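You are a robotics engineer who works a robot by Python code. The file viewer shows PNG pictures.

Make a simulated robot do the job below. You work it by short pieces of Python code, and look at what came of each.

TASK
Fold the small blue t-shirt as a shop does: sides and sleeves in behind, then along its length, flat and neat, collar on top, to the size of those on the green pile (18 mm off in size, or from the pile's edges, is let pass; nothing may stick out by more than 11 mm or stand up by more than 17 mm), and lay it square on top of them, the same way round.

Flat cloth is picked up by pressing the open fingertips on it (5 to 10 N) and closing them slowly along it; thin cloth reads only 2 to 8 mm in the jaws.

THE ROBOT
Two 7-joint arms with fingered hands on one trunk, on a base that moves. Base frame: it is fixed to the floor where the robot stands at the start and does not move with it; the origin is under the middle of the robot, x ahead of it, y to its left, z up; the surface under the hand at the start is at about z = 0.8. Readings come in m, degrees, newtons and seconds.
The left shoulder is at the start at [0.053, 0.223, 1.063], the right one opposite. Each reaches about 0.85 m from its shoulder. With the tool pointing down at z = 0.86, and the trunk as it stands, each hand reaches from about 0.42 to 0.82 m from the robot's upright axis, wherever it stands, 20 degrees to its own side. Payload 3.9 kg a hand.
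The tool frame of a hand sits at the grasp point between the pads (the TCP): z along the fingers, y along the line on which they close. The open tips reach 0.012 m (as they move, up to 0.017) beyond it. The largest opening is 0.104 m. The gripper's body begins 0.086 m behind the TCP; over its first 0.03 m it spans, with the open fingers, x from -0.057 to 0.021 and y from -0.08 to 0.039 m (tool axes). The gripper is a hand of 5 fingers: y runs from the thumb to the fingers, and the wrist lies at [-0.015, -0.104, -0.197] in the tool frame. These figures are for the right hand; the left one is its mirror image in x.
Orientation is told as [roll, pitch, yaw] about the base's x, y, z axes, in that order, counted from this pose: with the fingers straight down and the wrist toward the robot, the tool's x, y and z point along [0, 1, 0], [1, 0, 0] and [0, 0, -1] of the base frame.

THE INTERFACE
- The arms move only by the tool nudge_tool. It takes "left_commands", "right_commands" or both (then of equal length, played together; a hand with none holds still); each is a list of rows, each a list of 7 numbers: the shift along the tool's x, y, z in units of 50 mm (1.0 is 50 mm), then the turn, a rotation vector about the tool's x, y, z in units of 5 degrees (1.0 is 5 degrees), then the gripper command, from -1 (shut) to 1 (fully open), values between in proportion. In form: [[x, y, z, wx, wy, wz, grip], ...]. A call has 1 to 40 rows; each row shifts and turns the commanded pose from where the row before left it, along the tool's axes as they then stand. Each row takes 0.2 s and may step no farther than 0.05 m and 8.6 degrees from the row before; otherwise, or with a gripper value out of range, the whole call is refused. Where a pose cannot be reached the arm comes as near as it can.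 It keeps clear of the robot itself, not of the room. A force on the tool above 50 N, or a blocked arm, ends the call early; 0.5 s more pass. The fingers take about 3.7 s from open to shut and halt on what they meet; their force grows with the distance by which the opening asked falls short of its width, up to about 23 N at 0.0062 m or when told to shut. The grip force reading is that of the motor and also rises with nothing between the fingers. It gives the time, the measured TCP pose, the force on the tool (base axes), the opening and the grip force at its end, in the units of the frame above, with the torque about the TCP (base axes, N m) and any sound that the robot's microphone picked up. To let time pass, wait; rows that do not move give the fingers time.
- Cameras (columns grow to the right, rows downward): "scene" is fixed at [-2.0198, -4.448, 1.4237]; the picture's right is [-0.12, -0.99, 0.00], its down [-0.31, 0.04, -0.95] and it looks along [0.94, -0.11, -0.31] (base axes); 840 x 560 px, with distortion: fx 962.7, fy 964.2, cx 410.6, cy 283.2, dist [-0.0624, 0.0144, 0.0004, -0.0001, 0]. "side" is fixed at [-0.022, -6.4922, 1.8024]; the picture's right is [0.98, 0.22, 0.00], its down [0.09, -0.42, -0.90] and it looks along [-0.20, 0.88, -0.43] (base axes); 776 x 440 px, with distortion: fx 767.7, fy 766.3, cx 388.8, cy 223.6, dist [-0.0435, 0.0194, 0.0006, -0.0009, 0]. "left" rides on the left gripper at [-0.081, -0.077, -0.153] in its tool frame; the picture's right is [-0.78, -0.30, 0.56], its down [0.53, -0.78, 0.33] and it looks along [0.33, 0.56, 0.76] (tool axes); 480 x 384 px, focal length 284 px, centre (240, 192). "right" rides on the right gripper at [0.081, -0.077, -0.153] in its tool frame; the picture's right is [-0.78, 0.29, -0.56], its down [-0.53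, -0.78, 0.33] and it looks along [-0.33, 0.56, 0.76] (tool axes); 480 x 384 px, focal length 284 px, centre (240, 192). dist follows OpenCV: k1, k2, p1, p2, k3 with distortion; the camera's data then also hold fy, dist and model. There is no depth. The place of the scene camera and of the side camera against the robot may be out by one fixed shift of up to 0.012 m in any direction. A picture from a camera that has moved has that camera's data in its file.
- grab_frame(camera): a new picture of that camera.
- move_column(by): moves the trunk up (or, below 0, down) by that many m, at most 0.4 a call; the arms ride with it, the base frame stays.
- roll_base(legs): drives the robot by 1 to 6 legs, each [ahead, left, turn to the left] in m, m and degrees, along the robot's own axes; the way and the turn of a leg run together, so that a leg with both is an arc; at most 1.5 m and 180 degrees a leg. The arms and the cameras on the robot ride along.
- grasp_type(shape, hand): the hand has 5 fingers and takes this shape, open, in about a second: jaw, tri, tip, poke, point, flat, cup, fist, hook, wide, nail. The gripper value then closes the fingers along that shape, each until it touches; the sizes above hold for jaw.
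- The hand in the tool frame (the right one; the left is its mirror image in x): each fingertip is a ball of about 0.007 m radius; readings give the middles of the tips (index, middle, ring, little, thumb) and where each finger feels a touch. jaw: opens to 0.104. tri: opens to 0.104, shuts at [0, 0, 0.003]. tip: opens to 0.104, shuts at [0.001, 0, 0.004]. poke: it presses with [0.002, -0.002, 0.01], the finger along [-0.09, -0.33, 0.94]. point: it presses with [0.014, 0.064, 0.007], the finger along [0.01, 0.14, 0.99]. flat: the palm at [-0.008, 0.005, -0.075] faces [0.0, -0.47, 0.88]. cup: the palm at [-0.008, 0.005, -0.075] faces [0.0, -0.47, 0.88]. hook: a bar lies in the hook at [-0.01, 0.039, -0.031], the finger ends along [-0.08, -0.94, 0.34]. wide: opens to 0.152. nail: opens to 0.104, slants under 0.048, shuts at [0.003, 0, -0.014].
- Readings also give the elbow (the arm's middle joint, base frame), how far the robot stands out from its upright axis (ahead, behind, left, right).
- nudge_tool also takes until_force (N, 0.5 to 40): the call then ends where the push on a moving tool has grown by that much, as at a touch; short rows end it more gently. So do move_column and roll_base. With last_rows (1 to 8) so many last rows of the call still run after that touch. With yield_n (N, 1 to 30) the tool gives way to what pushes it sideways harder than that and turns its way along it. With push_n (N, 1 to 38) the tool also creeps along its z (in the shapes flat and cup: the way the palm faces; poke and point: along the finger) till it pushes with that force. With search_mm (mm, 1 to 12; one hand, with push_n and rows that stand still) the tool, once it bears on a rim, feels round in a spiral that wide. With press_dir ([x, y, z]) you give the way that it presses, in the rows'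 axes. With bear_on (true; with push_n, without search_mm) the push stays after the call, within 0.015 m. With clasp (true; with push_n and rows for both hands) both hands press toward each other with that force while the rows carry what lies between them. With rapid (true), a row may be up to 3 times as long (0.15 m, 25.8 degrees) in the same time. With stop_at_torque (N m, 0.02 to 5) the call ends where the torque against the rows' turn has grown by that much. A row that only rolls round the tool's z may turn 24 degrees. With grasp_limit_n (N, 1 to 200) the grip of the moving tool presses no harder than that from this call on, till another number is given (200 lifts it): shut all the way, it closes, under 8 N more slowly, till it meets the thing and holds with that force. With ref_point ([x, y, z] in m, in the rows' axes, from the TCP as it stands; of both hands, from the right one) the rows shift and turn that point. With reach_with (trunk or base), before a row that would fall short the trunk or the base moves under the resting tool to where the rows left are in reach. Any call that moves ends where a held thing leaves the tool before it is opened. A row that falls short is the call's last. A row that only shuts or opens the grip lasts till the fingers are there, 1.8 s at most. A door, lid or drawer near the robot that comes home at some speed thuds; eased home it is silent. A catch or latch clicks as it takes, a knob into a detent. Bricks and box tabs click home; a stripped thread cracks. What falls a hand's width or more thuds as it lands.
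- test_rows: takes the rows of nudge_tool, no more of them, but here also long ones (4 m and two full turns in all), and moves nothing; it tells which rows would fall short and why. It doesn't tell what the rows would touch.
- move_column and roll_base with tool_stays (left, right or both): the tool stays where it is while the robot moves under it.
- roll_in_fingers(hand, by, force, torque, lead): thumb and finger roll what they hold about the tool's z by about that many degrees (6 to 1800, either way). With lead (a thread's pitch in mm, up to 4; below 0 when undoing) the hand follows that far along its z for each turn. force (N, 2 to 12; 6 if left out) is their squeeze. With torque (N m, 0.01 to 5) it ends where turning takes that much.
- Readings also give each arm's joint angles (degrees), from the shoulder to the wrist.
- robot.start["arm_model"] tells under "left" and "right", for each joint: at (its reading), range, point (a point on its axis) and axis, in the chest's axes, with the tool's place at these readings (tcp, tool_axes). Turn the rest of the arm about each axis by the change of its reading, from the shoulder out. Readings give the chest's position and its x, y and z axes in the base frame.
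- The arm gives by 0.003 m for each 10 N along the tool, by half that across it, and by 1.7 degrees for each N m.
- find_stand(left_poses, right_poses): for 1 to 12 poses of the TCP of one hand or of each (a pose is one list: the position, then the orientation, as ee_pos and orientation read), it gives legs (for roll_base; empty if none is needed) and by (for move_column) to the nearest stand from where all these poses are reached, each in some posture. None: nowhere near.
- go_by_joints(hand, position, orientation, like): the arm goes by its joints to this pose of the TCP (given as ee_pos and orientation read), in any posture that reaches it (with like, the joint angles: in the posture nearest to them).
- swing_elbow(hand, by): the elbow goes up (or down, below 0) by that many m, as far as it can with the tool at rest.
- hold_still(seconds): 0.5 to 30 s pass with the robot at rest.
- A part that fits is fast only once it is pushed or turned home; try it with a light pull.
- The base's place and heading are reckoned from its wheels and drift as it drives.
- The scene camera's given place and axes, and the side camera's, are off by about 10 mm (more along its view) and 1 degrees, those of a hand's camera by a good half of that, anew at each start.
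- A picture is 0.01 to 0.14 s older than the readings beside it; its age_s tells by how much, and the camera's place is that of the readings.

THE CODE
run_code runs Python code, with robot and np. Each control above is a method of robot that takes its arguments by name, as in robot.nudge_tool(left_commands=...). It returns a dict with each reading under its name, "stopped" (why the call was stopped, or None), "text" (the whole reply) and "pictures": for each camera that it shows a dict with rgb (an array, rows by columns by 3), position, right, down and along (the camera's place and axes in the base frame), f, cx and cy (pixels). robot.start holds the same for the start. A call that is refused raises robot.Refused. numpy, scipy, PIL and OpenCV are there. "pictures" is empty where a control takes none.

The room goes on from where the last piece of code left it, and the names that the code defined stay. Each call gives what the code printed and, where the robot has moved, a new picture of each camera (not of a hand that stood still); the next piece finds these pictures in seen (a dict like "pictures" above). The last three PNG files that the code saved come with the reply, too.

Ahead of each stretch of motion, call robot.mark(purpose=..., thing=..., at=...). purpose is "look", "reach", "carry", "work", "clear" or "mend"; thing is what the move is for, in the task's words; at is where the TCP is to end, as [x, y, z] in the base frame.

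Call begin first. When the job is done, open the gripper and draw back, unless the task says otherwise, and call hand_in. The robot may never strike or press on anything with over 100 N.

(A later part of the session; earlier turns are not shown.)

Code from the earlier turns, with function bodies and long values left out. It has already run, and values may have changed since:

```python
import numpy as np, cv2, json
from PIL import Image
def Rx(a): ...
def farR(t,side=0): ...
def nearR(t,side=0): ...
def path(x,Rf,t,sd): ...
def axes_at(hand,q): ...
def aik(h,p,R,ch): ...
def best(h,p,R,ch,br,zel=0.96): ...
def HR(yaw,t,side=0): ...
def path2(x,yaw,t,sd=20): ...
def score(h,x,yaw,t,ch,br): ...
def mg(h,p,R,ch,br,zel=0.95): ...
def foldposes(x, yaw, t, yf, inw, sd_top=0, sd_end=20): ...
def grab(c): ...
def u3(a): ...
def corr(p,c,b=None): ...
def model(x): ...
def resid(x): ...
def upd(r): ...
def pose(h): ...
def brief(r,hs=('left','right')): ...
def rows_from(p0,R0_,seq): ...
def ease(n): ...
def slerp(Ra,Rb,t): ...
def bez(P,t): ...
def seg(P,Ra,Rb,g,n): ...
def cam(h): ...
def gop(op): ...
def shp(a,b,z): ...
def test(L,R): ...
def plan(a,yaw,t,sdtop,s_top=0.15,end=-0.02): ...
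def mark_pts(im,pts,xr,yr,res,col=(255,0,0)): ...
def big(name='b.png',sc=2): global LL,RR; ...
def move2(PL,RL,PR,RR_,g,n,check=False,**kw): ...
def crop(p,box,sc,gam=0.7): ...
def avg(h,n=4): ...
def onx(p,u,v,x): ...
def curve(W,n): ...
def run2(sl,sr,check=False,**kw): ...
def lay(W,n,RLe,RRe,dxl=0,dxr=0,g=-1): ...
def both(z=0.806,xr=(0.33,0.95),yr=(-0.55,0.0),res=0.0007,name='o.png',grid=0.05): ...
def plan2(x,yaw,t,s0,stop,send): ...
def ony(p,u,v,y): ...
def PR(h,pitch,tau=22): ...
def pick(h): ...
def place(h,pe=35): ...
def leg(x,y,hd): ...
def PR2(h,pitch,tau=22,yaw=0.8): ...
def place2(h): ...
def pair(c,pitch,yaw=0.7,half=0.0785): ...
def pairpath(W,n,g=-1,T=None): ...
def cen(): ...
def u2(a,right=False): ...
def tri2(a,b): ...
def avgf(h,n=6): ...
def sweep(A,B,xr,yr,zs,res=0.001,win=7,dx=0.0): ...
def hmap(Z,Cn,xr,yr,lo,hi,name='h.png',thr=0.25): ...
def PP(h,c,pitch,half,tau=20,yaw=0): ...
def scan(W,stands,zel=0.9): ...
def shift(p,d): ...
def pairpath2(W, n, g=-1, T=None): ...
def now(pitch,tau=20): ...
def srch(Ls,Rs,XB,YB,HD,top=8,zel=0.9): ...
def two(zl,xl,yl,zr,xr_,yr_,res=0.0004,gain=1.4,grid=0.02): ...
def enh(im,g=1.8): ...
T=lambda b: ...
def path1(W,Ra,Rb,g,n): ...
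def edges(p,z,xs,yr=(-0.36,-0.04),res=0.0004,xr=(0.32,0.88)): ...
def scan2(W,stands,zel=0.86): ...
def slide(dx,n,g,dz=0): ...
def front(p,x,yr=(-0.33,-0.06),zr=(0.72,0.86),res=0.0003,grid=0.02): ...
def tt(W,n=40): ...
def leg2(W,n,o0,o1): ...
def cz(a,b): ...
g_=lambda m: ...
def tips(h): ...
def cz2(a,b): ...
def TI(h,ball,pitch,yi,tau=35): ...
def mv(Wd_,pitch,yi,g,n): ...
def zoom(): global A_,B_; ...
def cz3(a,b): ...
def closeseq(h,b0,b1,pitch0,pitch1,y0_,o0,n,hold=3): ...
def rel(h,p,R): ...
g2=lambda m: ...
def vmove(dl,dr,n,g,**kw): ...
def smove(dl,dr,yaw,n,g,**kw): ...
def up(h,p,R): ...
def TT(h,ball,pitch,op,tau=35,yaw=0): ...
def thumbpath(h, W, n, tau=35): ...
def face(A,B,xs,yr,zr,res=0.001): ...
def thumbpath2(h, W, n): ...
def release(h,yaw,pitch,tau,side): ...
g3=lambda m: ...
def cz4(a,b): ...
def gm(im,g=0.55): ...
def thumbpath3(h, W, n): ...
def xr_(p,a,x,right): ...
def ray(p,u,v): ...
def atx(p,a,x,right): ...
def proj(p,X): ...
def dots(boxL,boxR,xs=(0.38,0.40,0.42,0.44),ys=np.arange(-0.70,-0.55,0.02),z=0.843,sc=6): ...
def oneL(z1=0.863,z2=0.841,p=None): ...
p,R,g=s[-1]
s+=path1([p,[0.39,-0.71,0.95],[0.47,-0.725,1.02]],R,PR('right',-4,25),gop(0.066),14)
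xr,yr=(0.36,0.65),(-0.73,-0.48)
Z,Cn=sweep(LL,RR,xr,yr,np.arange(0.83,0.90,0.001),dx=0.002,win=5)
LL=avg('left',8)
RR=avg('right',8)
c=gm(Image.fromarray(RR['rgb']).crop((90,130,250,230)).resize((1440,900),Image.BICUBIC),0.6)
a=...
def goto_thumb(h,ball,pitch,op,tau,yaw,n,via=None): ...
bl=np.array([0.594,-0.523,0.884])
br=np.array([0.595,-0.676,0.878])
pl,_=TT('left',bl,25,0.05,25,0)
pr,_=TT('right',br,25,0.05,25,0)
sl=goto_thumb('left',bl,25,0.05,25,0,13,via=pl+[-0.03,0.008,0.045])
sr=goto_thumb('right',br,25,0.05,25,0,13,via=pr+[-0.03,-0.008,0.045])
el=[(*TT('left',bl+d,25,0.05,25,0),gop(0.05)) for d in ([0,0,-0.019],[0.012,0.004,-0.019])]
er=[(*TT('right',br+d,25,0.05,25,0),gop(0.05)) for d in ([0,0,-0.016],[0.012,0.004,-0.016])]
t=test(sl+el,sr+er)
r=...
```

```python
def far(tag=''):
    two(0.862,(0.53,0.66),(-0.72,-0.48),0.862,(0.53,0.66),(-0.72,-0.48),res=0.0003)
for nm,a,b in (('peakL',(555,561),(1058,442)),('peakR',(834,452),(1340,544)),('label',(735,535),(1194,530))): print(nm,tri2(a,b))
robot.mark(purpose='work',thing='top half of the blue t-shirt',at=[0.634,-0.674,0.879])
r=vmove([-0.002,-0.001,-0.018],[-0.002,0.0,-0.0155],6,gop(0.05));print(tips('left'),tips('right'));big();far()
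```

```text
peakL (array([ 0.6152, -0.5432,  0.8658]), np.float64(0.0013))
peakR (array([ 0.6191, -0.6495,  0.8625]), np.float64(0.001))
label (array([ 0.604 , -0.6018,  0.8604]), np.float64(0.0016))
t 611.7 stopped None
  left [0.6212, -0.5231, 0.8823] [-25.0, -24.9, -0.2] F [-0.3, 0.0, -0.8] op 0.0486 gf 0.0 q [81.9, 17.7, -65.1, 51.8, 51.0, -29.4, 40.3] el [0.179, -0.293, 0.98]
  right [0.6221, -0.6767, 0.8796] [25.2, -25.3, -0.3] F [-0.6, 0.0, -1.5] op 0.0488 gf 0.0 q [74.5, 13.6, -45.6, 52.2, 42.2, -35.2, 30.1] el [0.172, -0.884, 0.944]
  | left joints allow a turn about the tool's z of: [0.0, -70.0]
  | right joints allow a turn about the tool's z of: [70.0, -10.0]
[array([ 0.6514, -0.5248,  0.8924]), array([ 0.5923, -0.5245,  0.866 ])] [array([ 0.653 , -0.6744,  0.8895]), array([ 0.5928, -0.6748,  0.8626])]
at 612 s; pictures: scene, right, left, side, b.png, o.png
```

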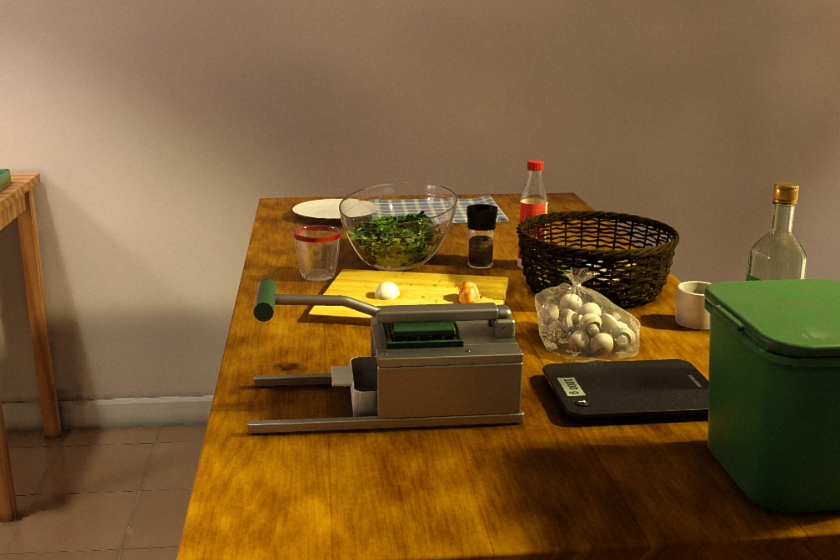

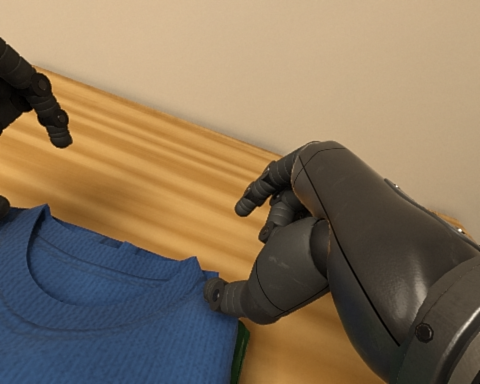

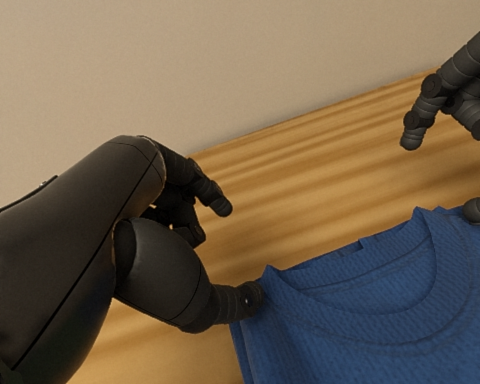

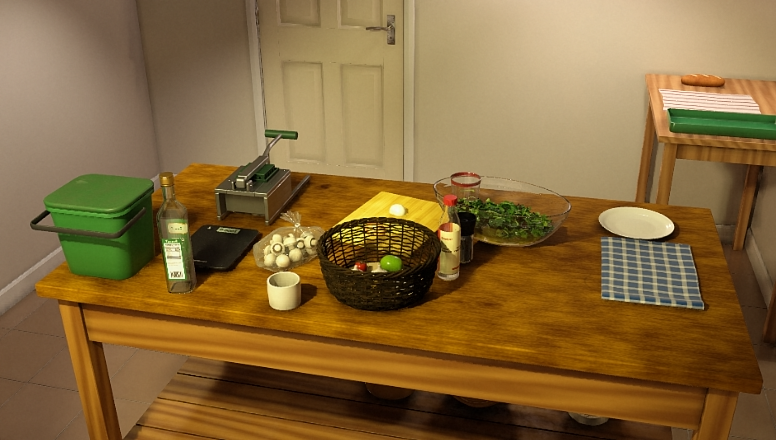

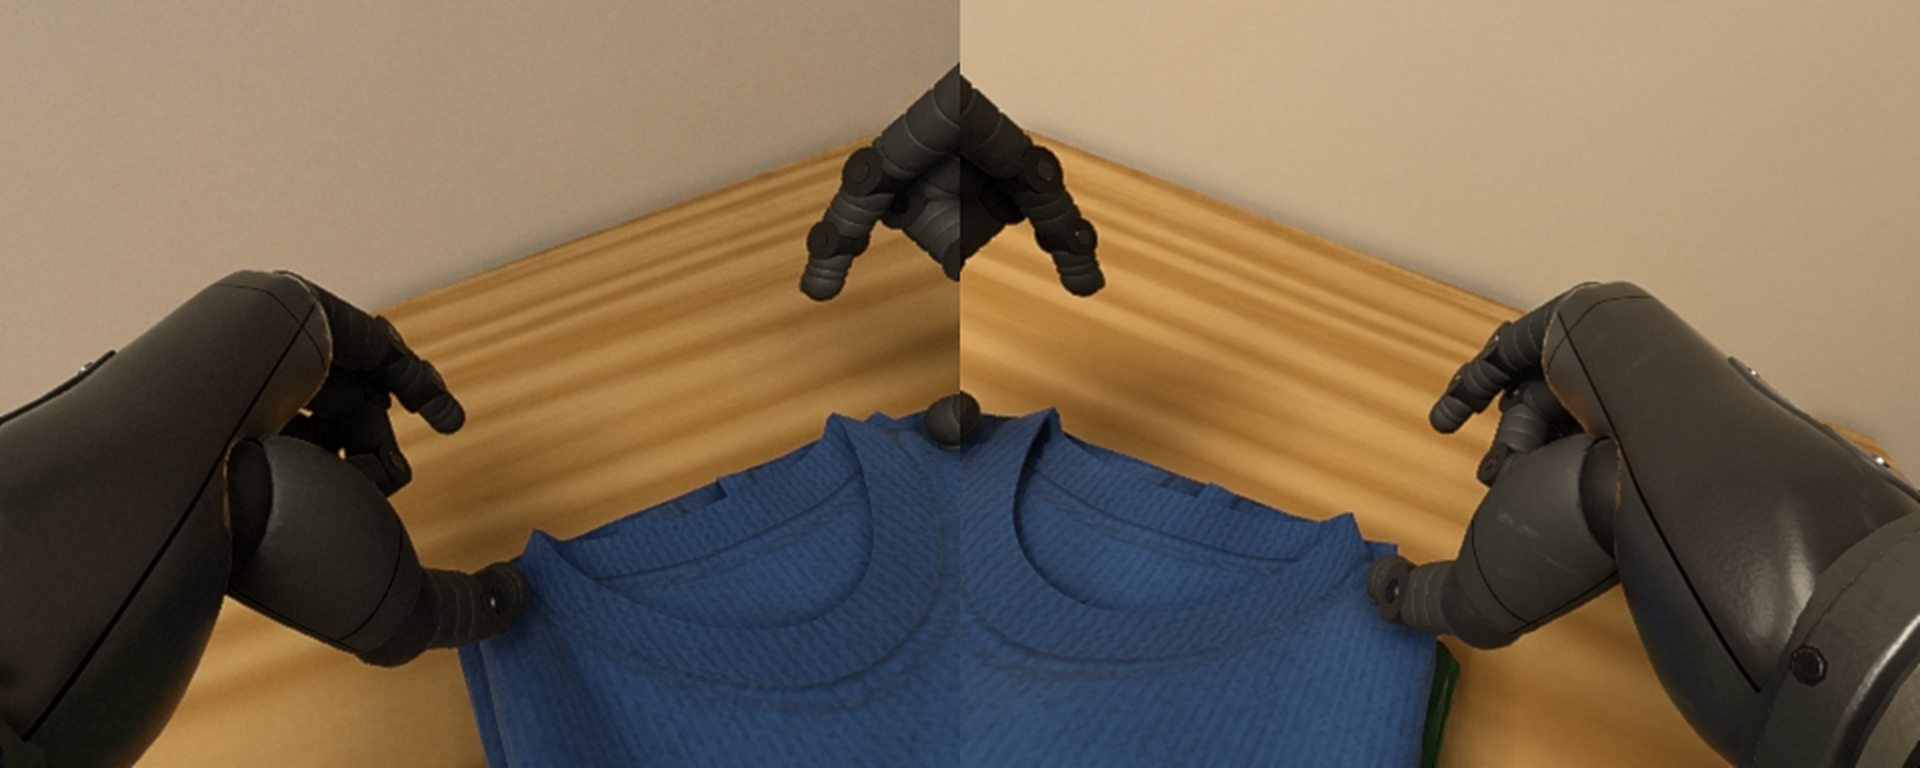

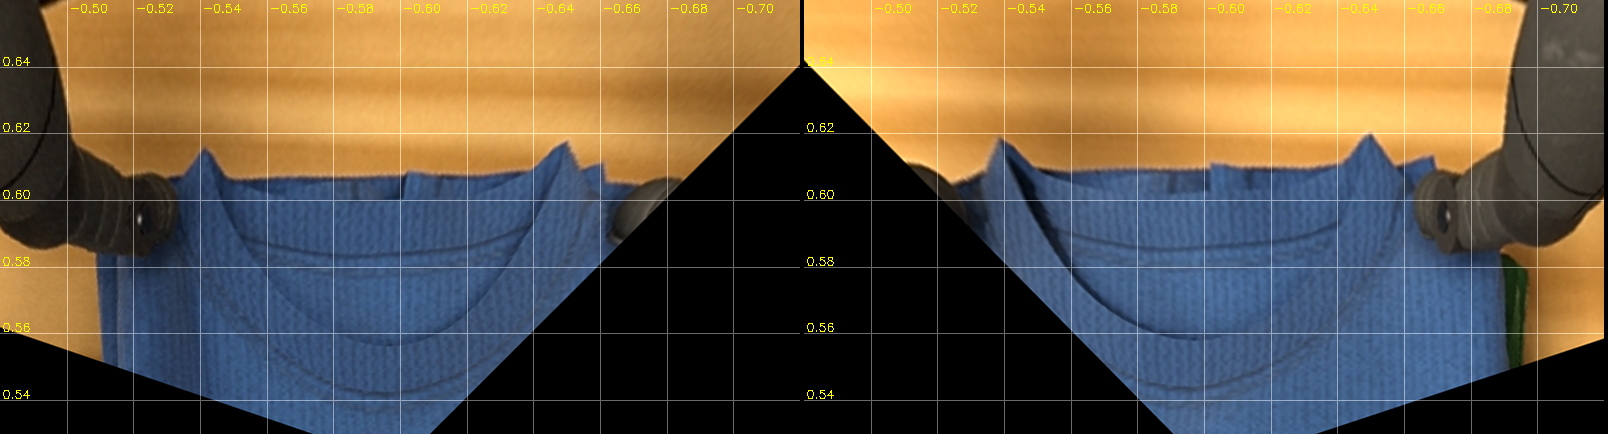

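```python
r=vmove([0.010,0.003,-0.0012],[0.010,0.003,-0.0012],8,gop(0.05));print(tips('left'),tips('right'));big();far()
```

```text
t 614.6 stopped None
  left [0.6305, -0.5194, 0.8815] [-25.0, -24.9, -0.2] F [-0.3, -0.3, -1.0] op 0.0486 gf 0.0 q [82.8, 16.1, -65.1, 47.3, 55.1, -28.0, 35.4] el [0.1821, -0.302, 0.984]
  right [0.6323, -0.6737, 0.8788] [25.2, -25.3, -0.3] F [-0.5, 0.5, -1.5] op 0.0488 gf 0.0 q [76.2, 11.5, -45.7, 47.0, 44.5, -33.4, 26.9] el [0.178, -0.872, 0.953]
  | left joints allow a turn about the tool's z of: [0.0, -60.0]
  | right joints allow a turn about the tool's z of: [60.0, 0.0]
[array([ 0.6607, -0.5211,  0.8916]), array([ 0.6016, -0.5208,  0.8652])] [array([ 0.6632, -0.6714,  0.8887]), array([ 0.603 , -0.6718,  0.8618])]
at 615 s; pictures: scene, right, left, side, b.png, o.png
```

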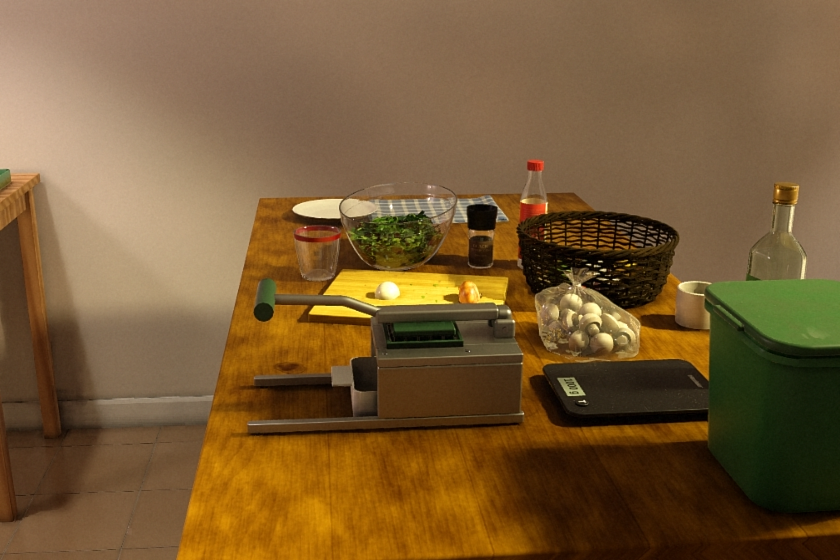

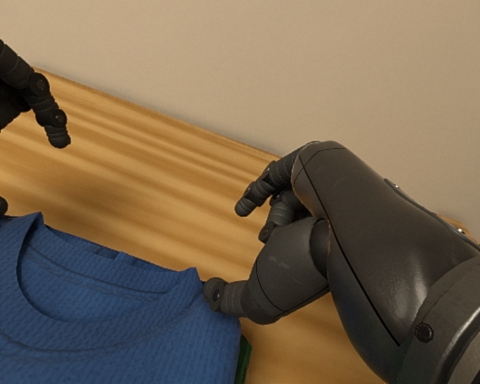

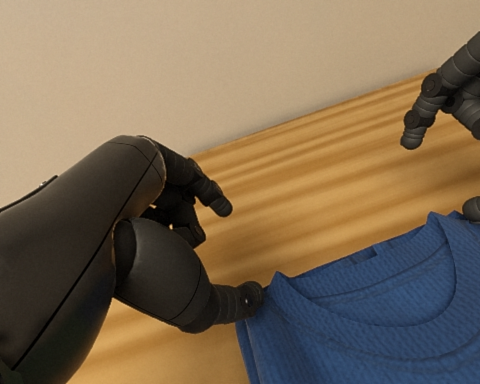

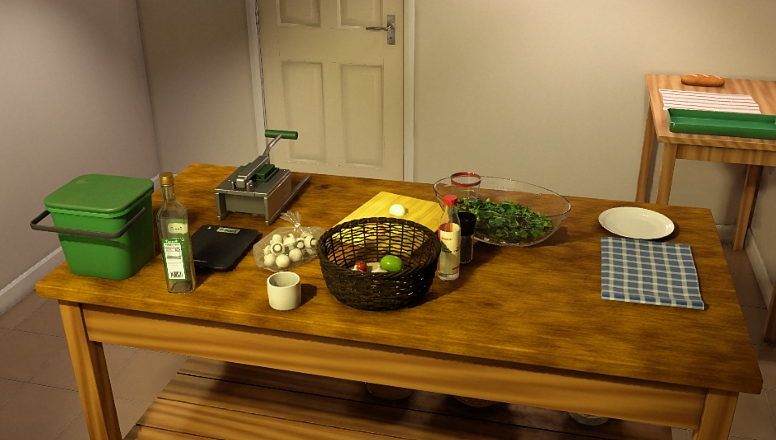

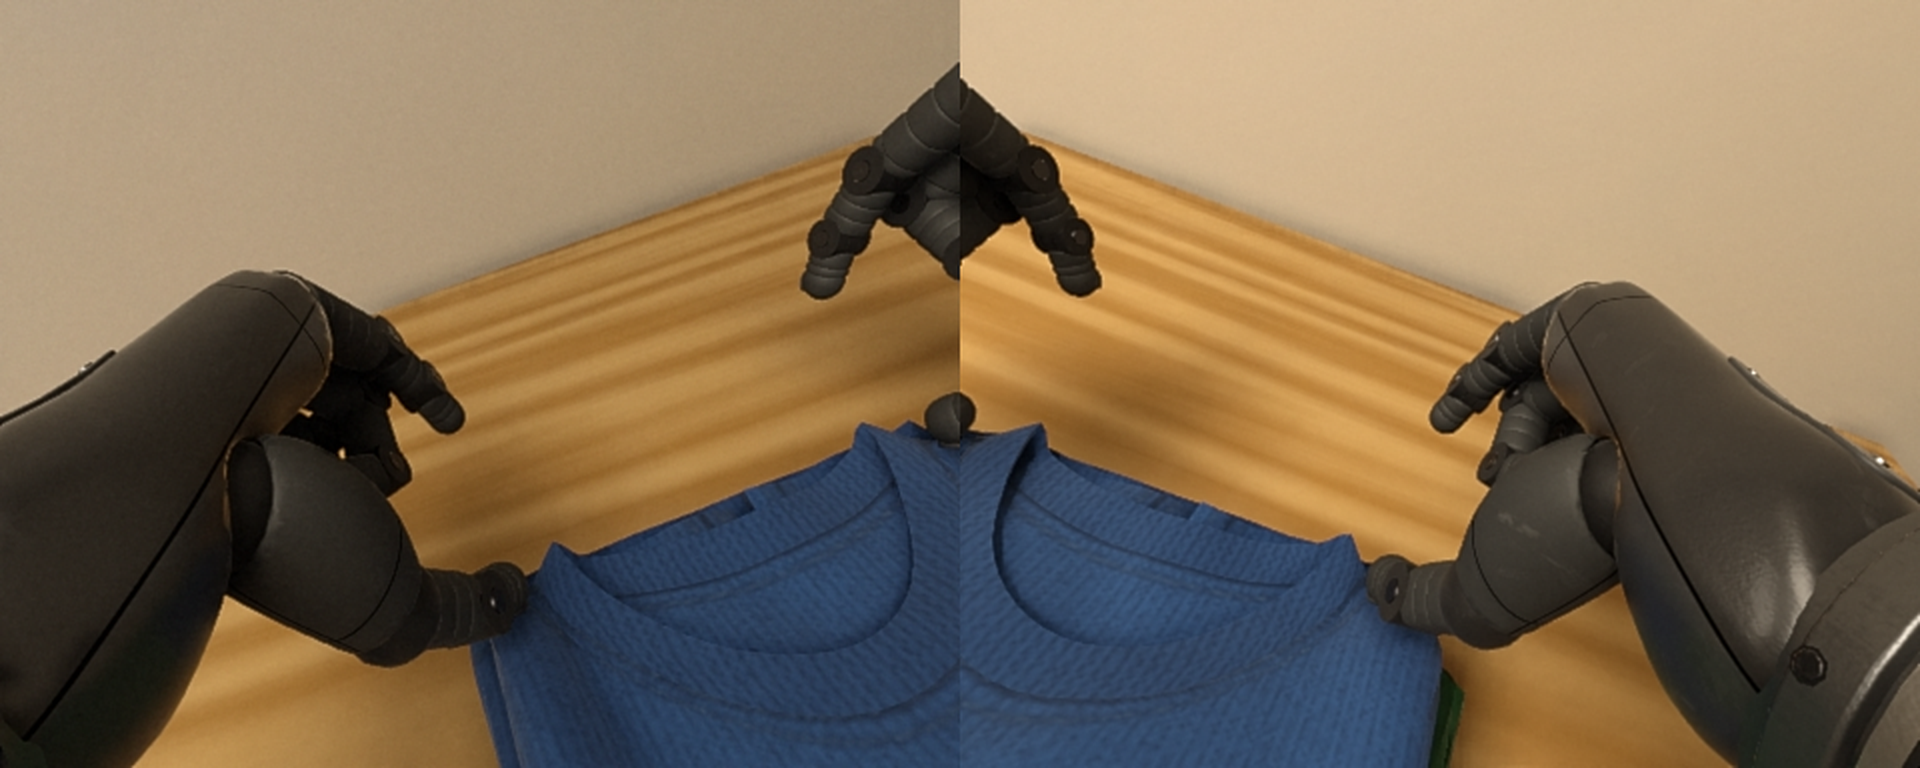

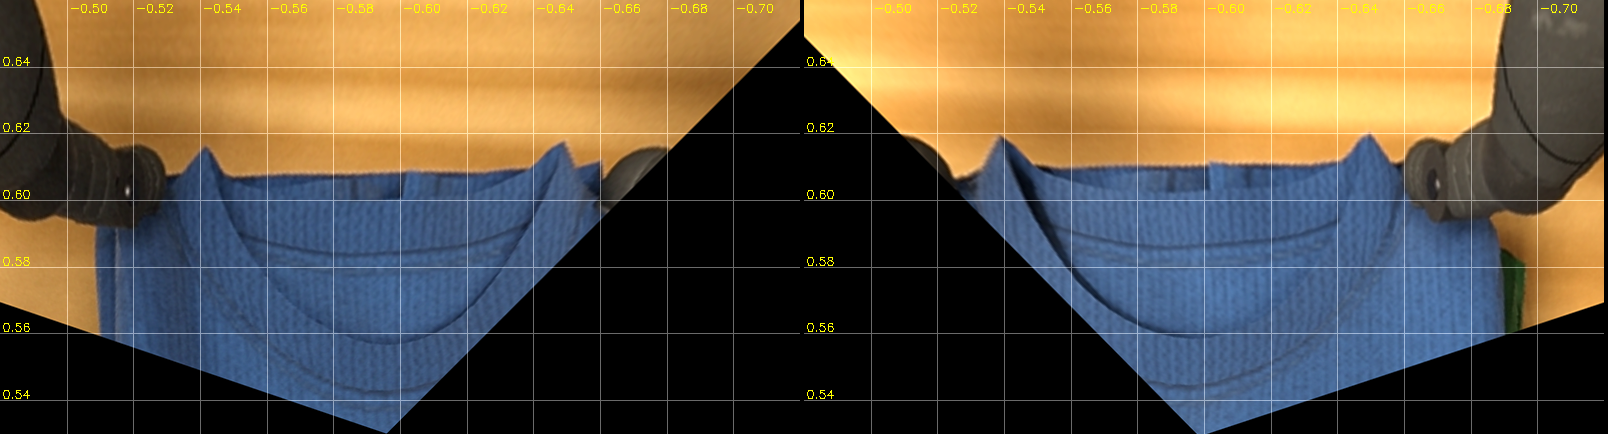

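```python
def TP(h,W,n,pitch=22,op=0.05,tau=25):
    return thumbpath3(h,[[*w,pitch if i else 25,op,tau,0] for i,w in enumerate(W)],n)
sl=TP('left',[[0.602,-0.521,0.865],[0.597,-0.523,0.873],[0.590,-0.525,0.870],[0.589,-0.525,0.859]],8)
sr=TP('right',[[0.603,-0.672,0.862],[0.598,-0.673,0.870],[0.591,-0.674,0.867],[0.590,-0.674,0.8565]],8)
sl+=thumbpath3('left',[[0.589,-0.525,0.859,22,0.05,25,0],[0.595,-0.523,0.8585,22,0.05,25,0]],5)
sr+=thumbpath3('right',[[0.590,-0.674,0.8565,22,0.05,25,0],[0.596,-0.672,0.856,22,0.05,25,0]],5)
robot.mark(purpose='work',thing='top half of the blue t-shirt',at=[float(v) for v in sr[-1][0]])
r=run2(sl,sr);print(tips('left'),tips('right'));big();far()
```

```text
t 617.7 stopped None
  left [0.6237, -0.5215, 0.874] [-24.7, -22.0, 0.0] F [-0.4, -0.5, -0.6] op 0.0496 gf 0.0 q [83.4, 16.2, -66.8, 47.6, 56.2, -30.5, 37.1] el [0.1831, -0.301, 0.987]
  right [0.6243, -0.6736, 0.8711] [24.9, -22.1, 0.4] F [-1.6, -0.4, -0.6] op 0.049 gf 0.0 q [76.3, 11.6, -45.7, 47.1, 46.4, -36.6, 26.1] el [0.178, -0.873, 0.954]
  | left joints allow a turn about the tool's z of: [0.0, -60.0]
  | right joints allow a turn about the tool's z of: [60.0, -10.0]
[array([ 0.6543, -0.523 ,  0.8825]), array([ 0.5932, -0.5226,  0.8597])] [array([ 0.6557, -0.671 ,  0.8793]), array([ 0.594 , -0.6721,  0.8558])]
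at 619 s; pictures: scene, right, left, side, b.png, o.png
```

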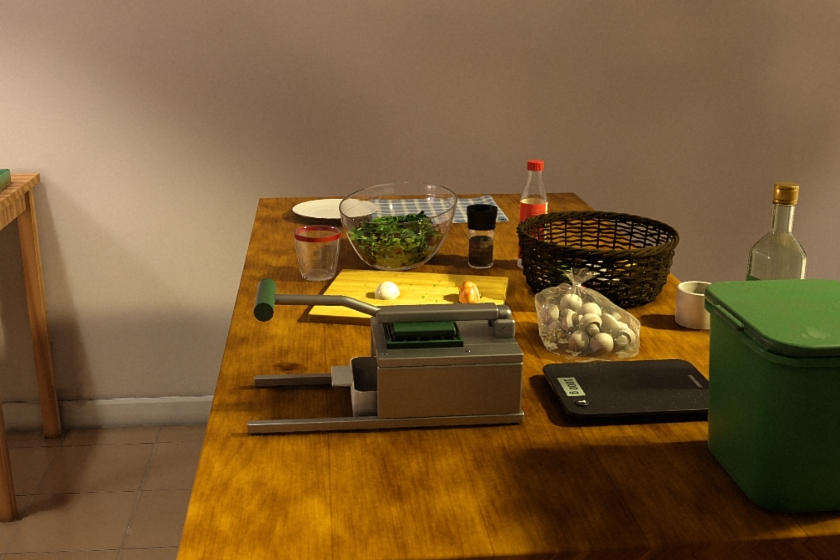

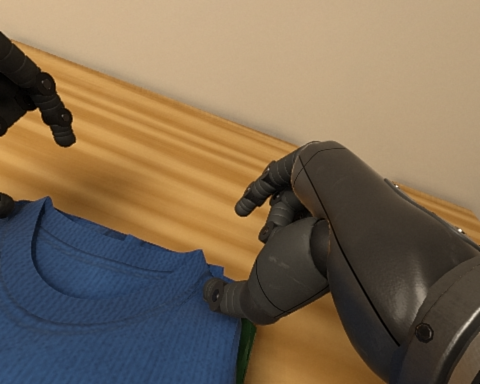

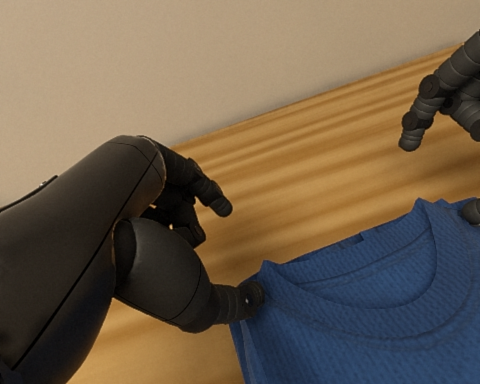

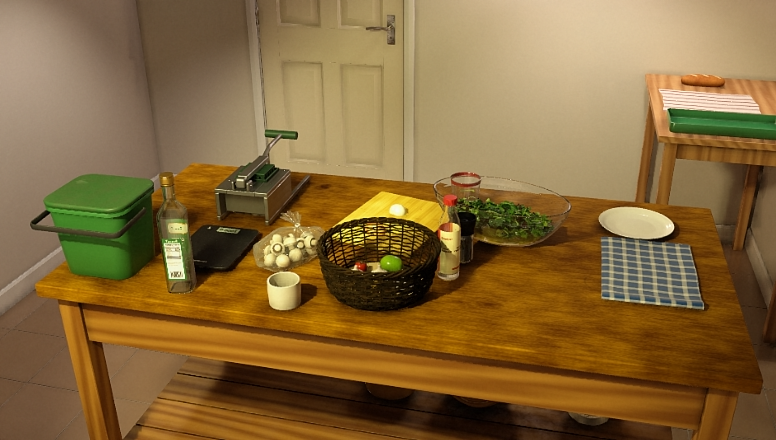

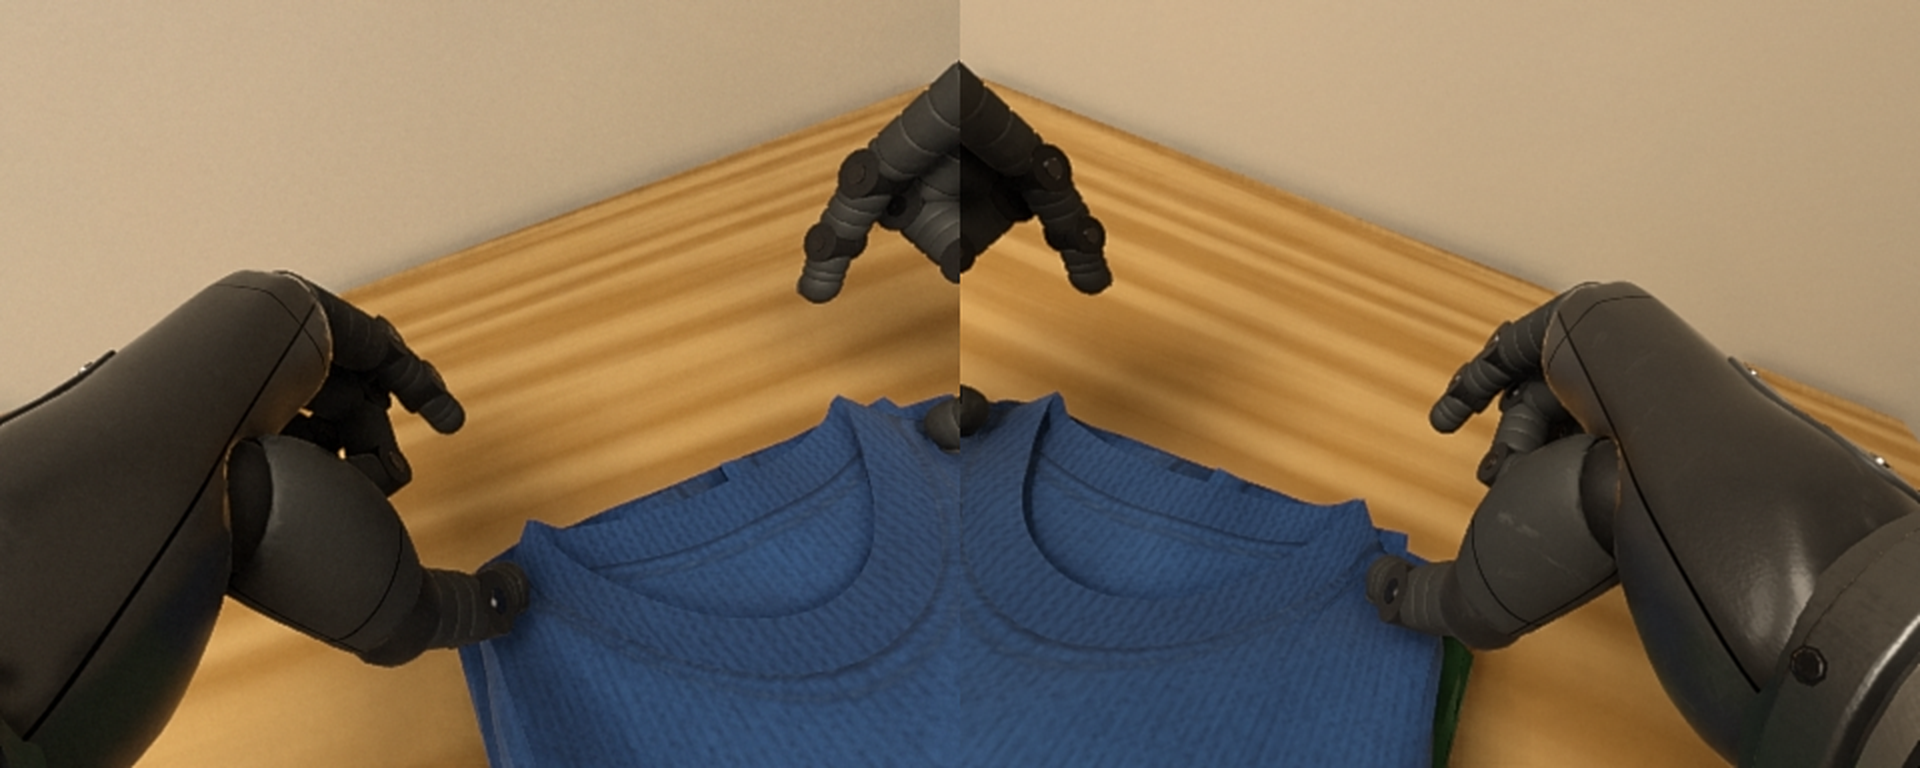

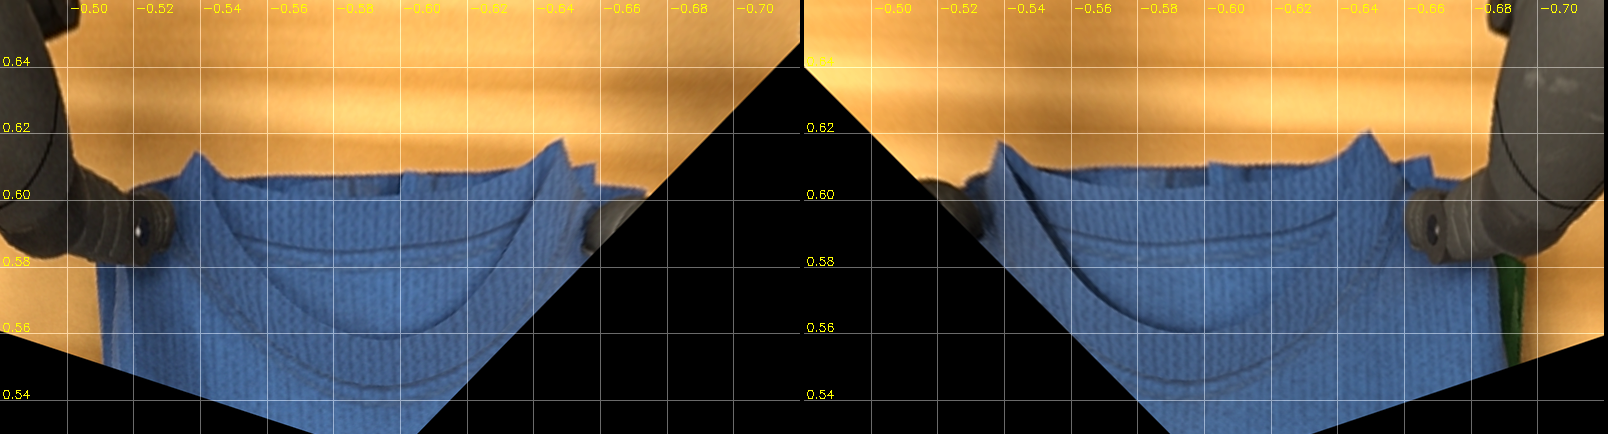

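```python
r=vmove([0.009,0.001,-0.0015],[0.009,0.001,-0.0005],7,gop(0.05));print(tips('left'),tips('right'));big();far()
```

```text
t 625.0 stopped None
  left [0.6328, -0.5212, 0.8717] [-24.7, -22.0, 0.0] F [-0.6, 0.1, -0.8] op 0.0494 gf 0.1 q [84.0, 13.8, -66.3, 42.4, 60.2, -29.1, 31.8] el [0.186, -0.314, 0.99]
  right [0.6338, -0.6725, 0.8708] [24.9, -22.0, 0.3] F [-1.7, -0.2, 0.1] op 0.0496 gf 0.0 q [78.1, 9.6, -45.4, 41.6, 49.0, -35.0, 22.3] el [0.182, -0.861, 0.963]
  | left joints allow a turn about the tool's z of: [0.0, -50.0]
  | right joints allow a turn about the tool's z of: [50.0, 0.0]
[array([ 0.6634, -0.5227,  0.8802]), array([ 0.6035, -0.522 ,  0.8568])] [array([ 0.6652, -0.6699,  0.8789]), array([ 0.6035, -0.6709,  0.8555])]
at 625 s; pictures: scene, right, left, side, b.png, o.png
```

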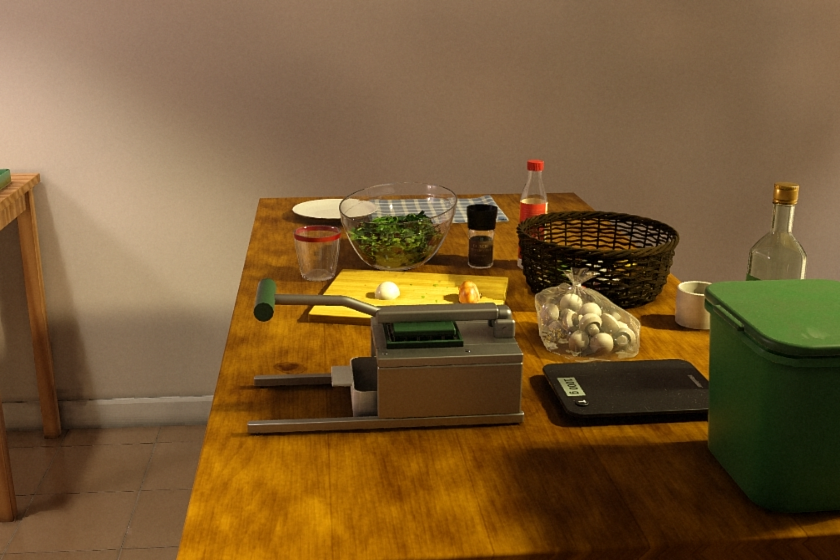

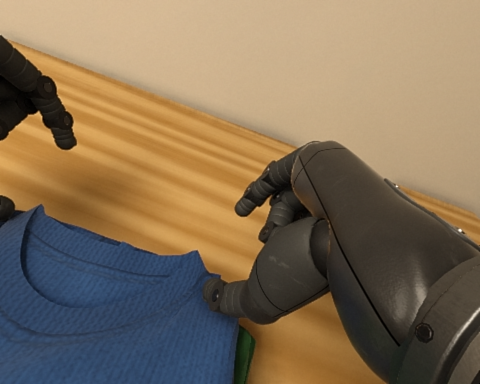

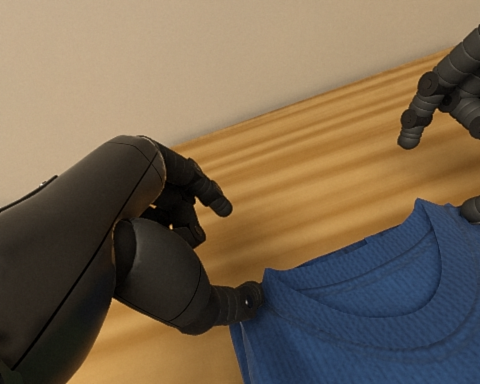

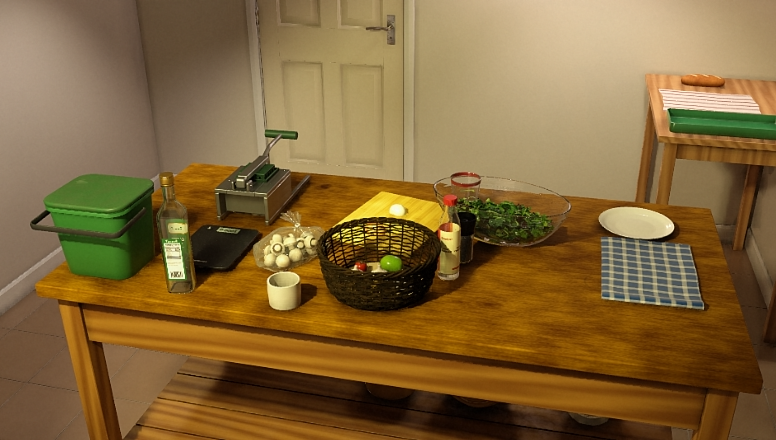

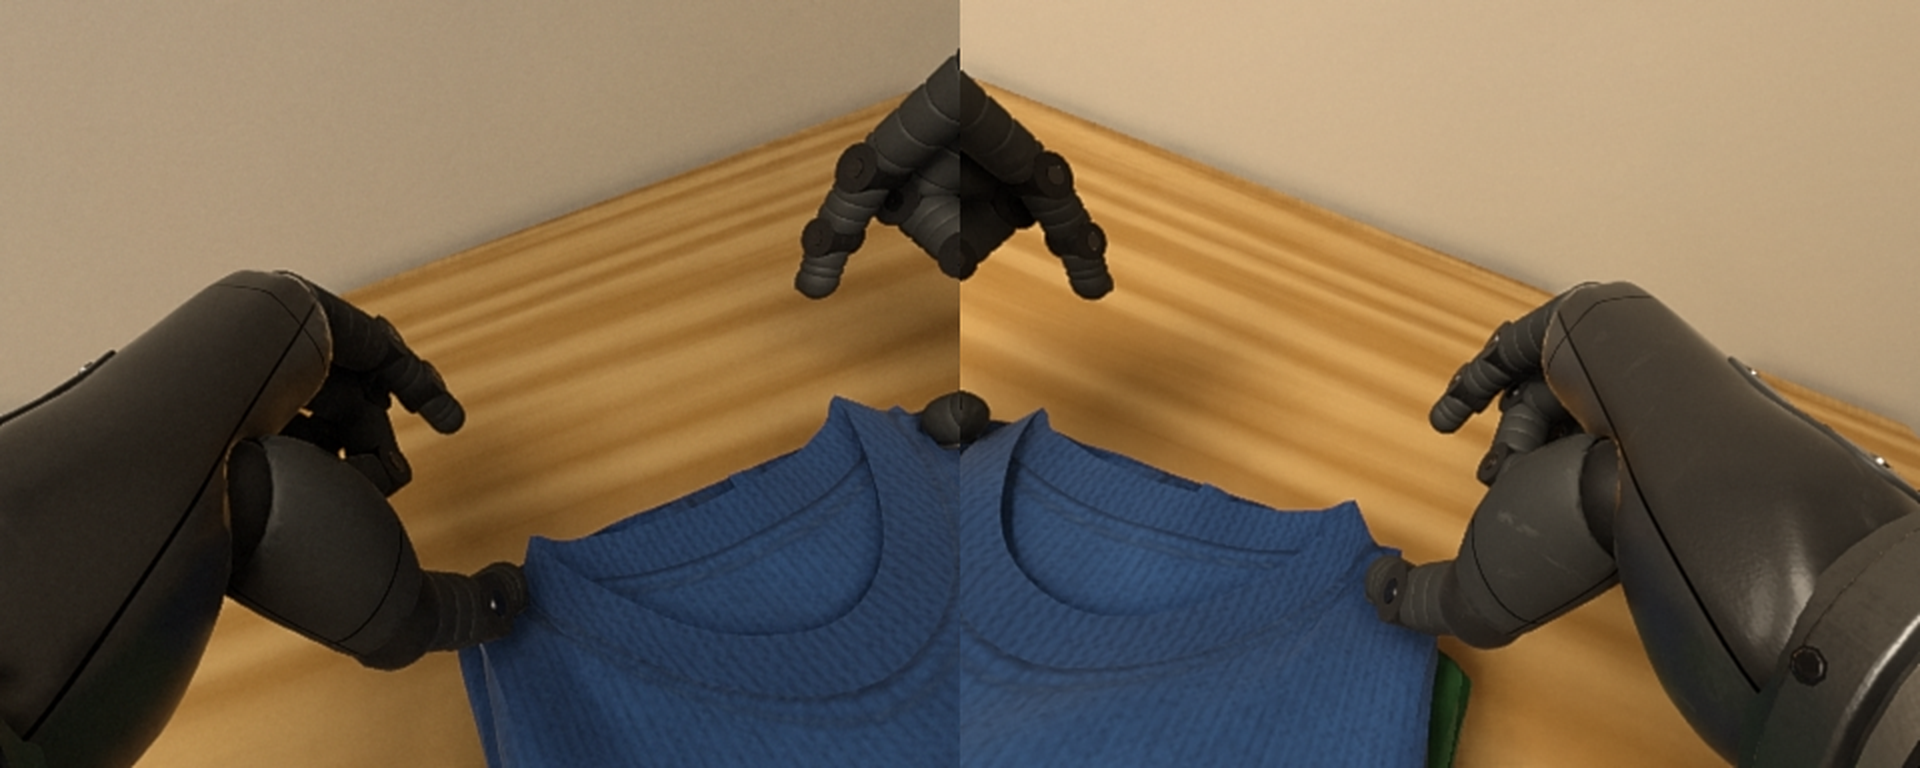

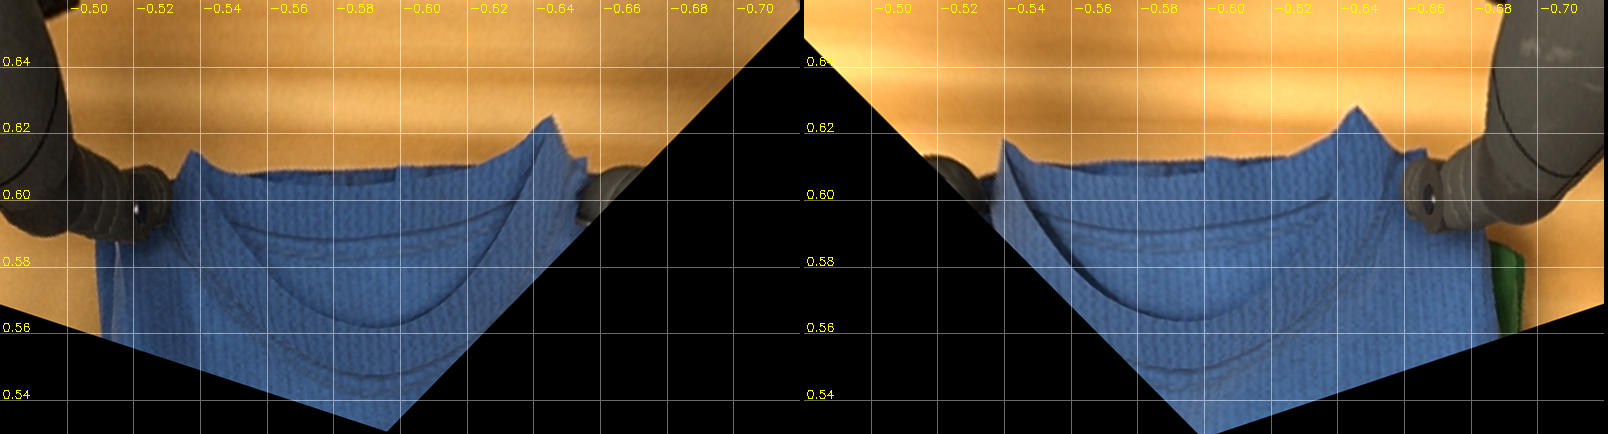

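```python
sl=thumbpath3('left',[[*w,22,0.05,25,0] for w in ([0.6035,-0.522,0.857],[0.601,-0.525,0.874],[0.588,-0.534,0.874],[0.585,-0.535,0.866],[0.585,-0.535,0.8560])],10)
sl+=thumbpath3('left',[[0.585,-0.535,0.856,22,0.05,25,0],[0.594,-0.534,0.8555,22,0.05,25,0]],6)
robot.mark(purpose='work',thing='top half of the blue t-shirt',at=[float(v) for v in sl[-1][0]])
print(test(sl,None))
r=robot.nudge_tool(left_commands=rows_from(*pose('left'),sl));brief(r);print(tips('left'));big();far()
```

```text
every row is in reach
t 628.8 stopped None
  left [0.6224, -0.5328, 0.8714] [-25.3, -22.2, 0.2] F [-1.1, -0.5, 0.2] op 0.05 gf 0.0 q [83.4, 15.4, -68.2, 47.6, 55.0, -29.4, 39.8] el [0.183, -0.306, 0.987]
  right [0.6339, -0.6724, 0.8707] [24.9, -22.1, 0.3] F [-0.4, 0.2, -0.2] op 0.0494 gf 0.0 q [78.0, 9.5, -45.5, 41.5, 49.0, -34.8, 22.2] el [0.182, -0.861, 0.963]
  | left joints allow a turn about the tool's z of: [0.0, -60.0]
[array([ 0.653 , -0.5343,  0.88  ]), array([ 0.592 , -0.5345,  0.8559])]
at 629 s; pictures: scene, left, side, b.png, o.png
```

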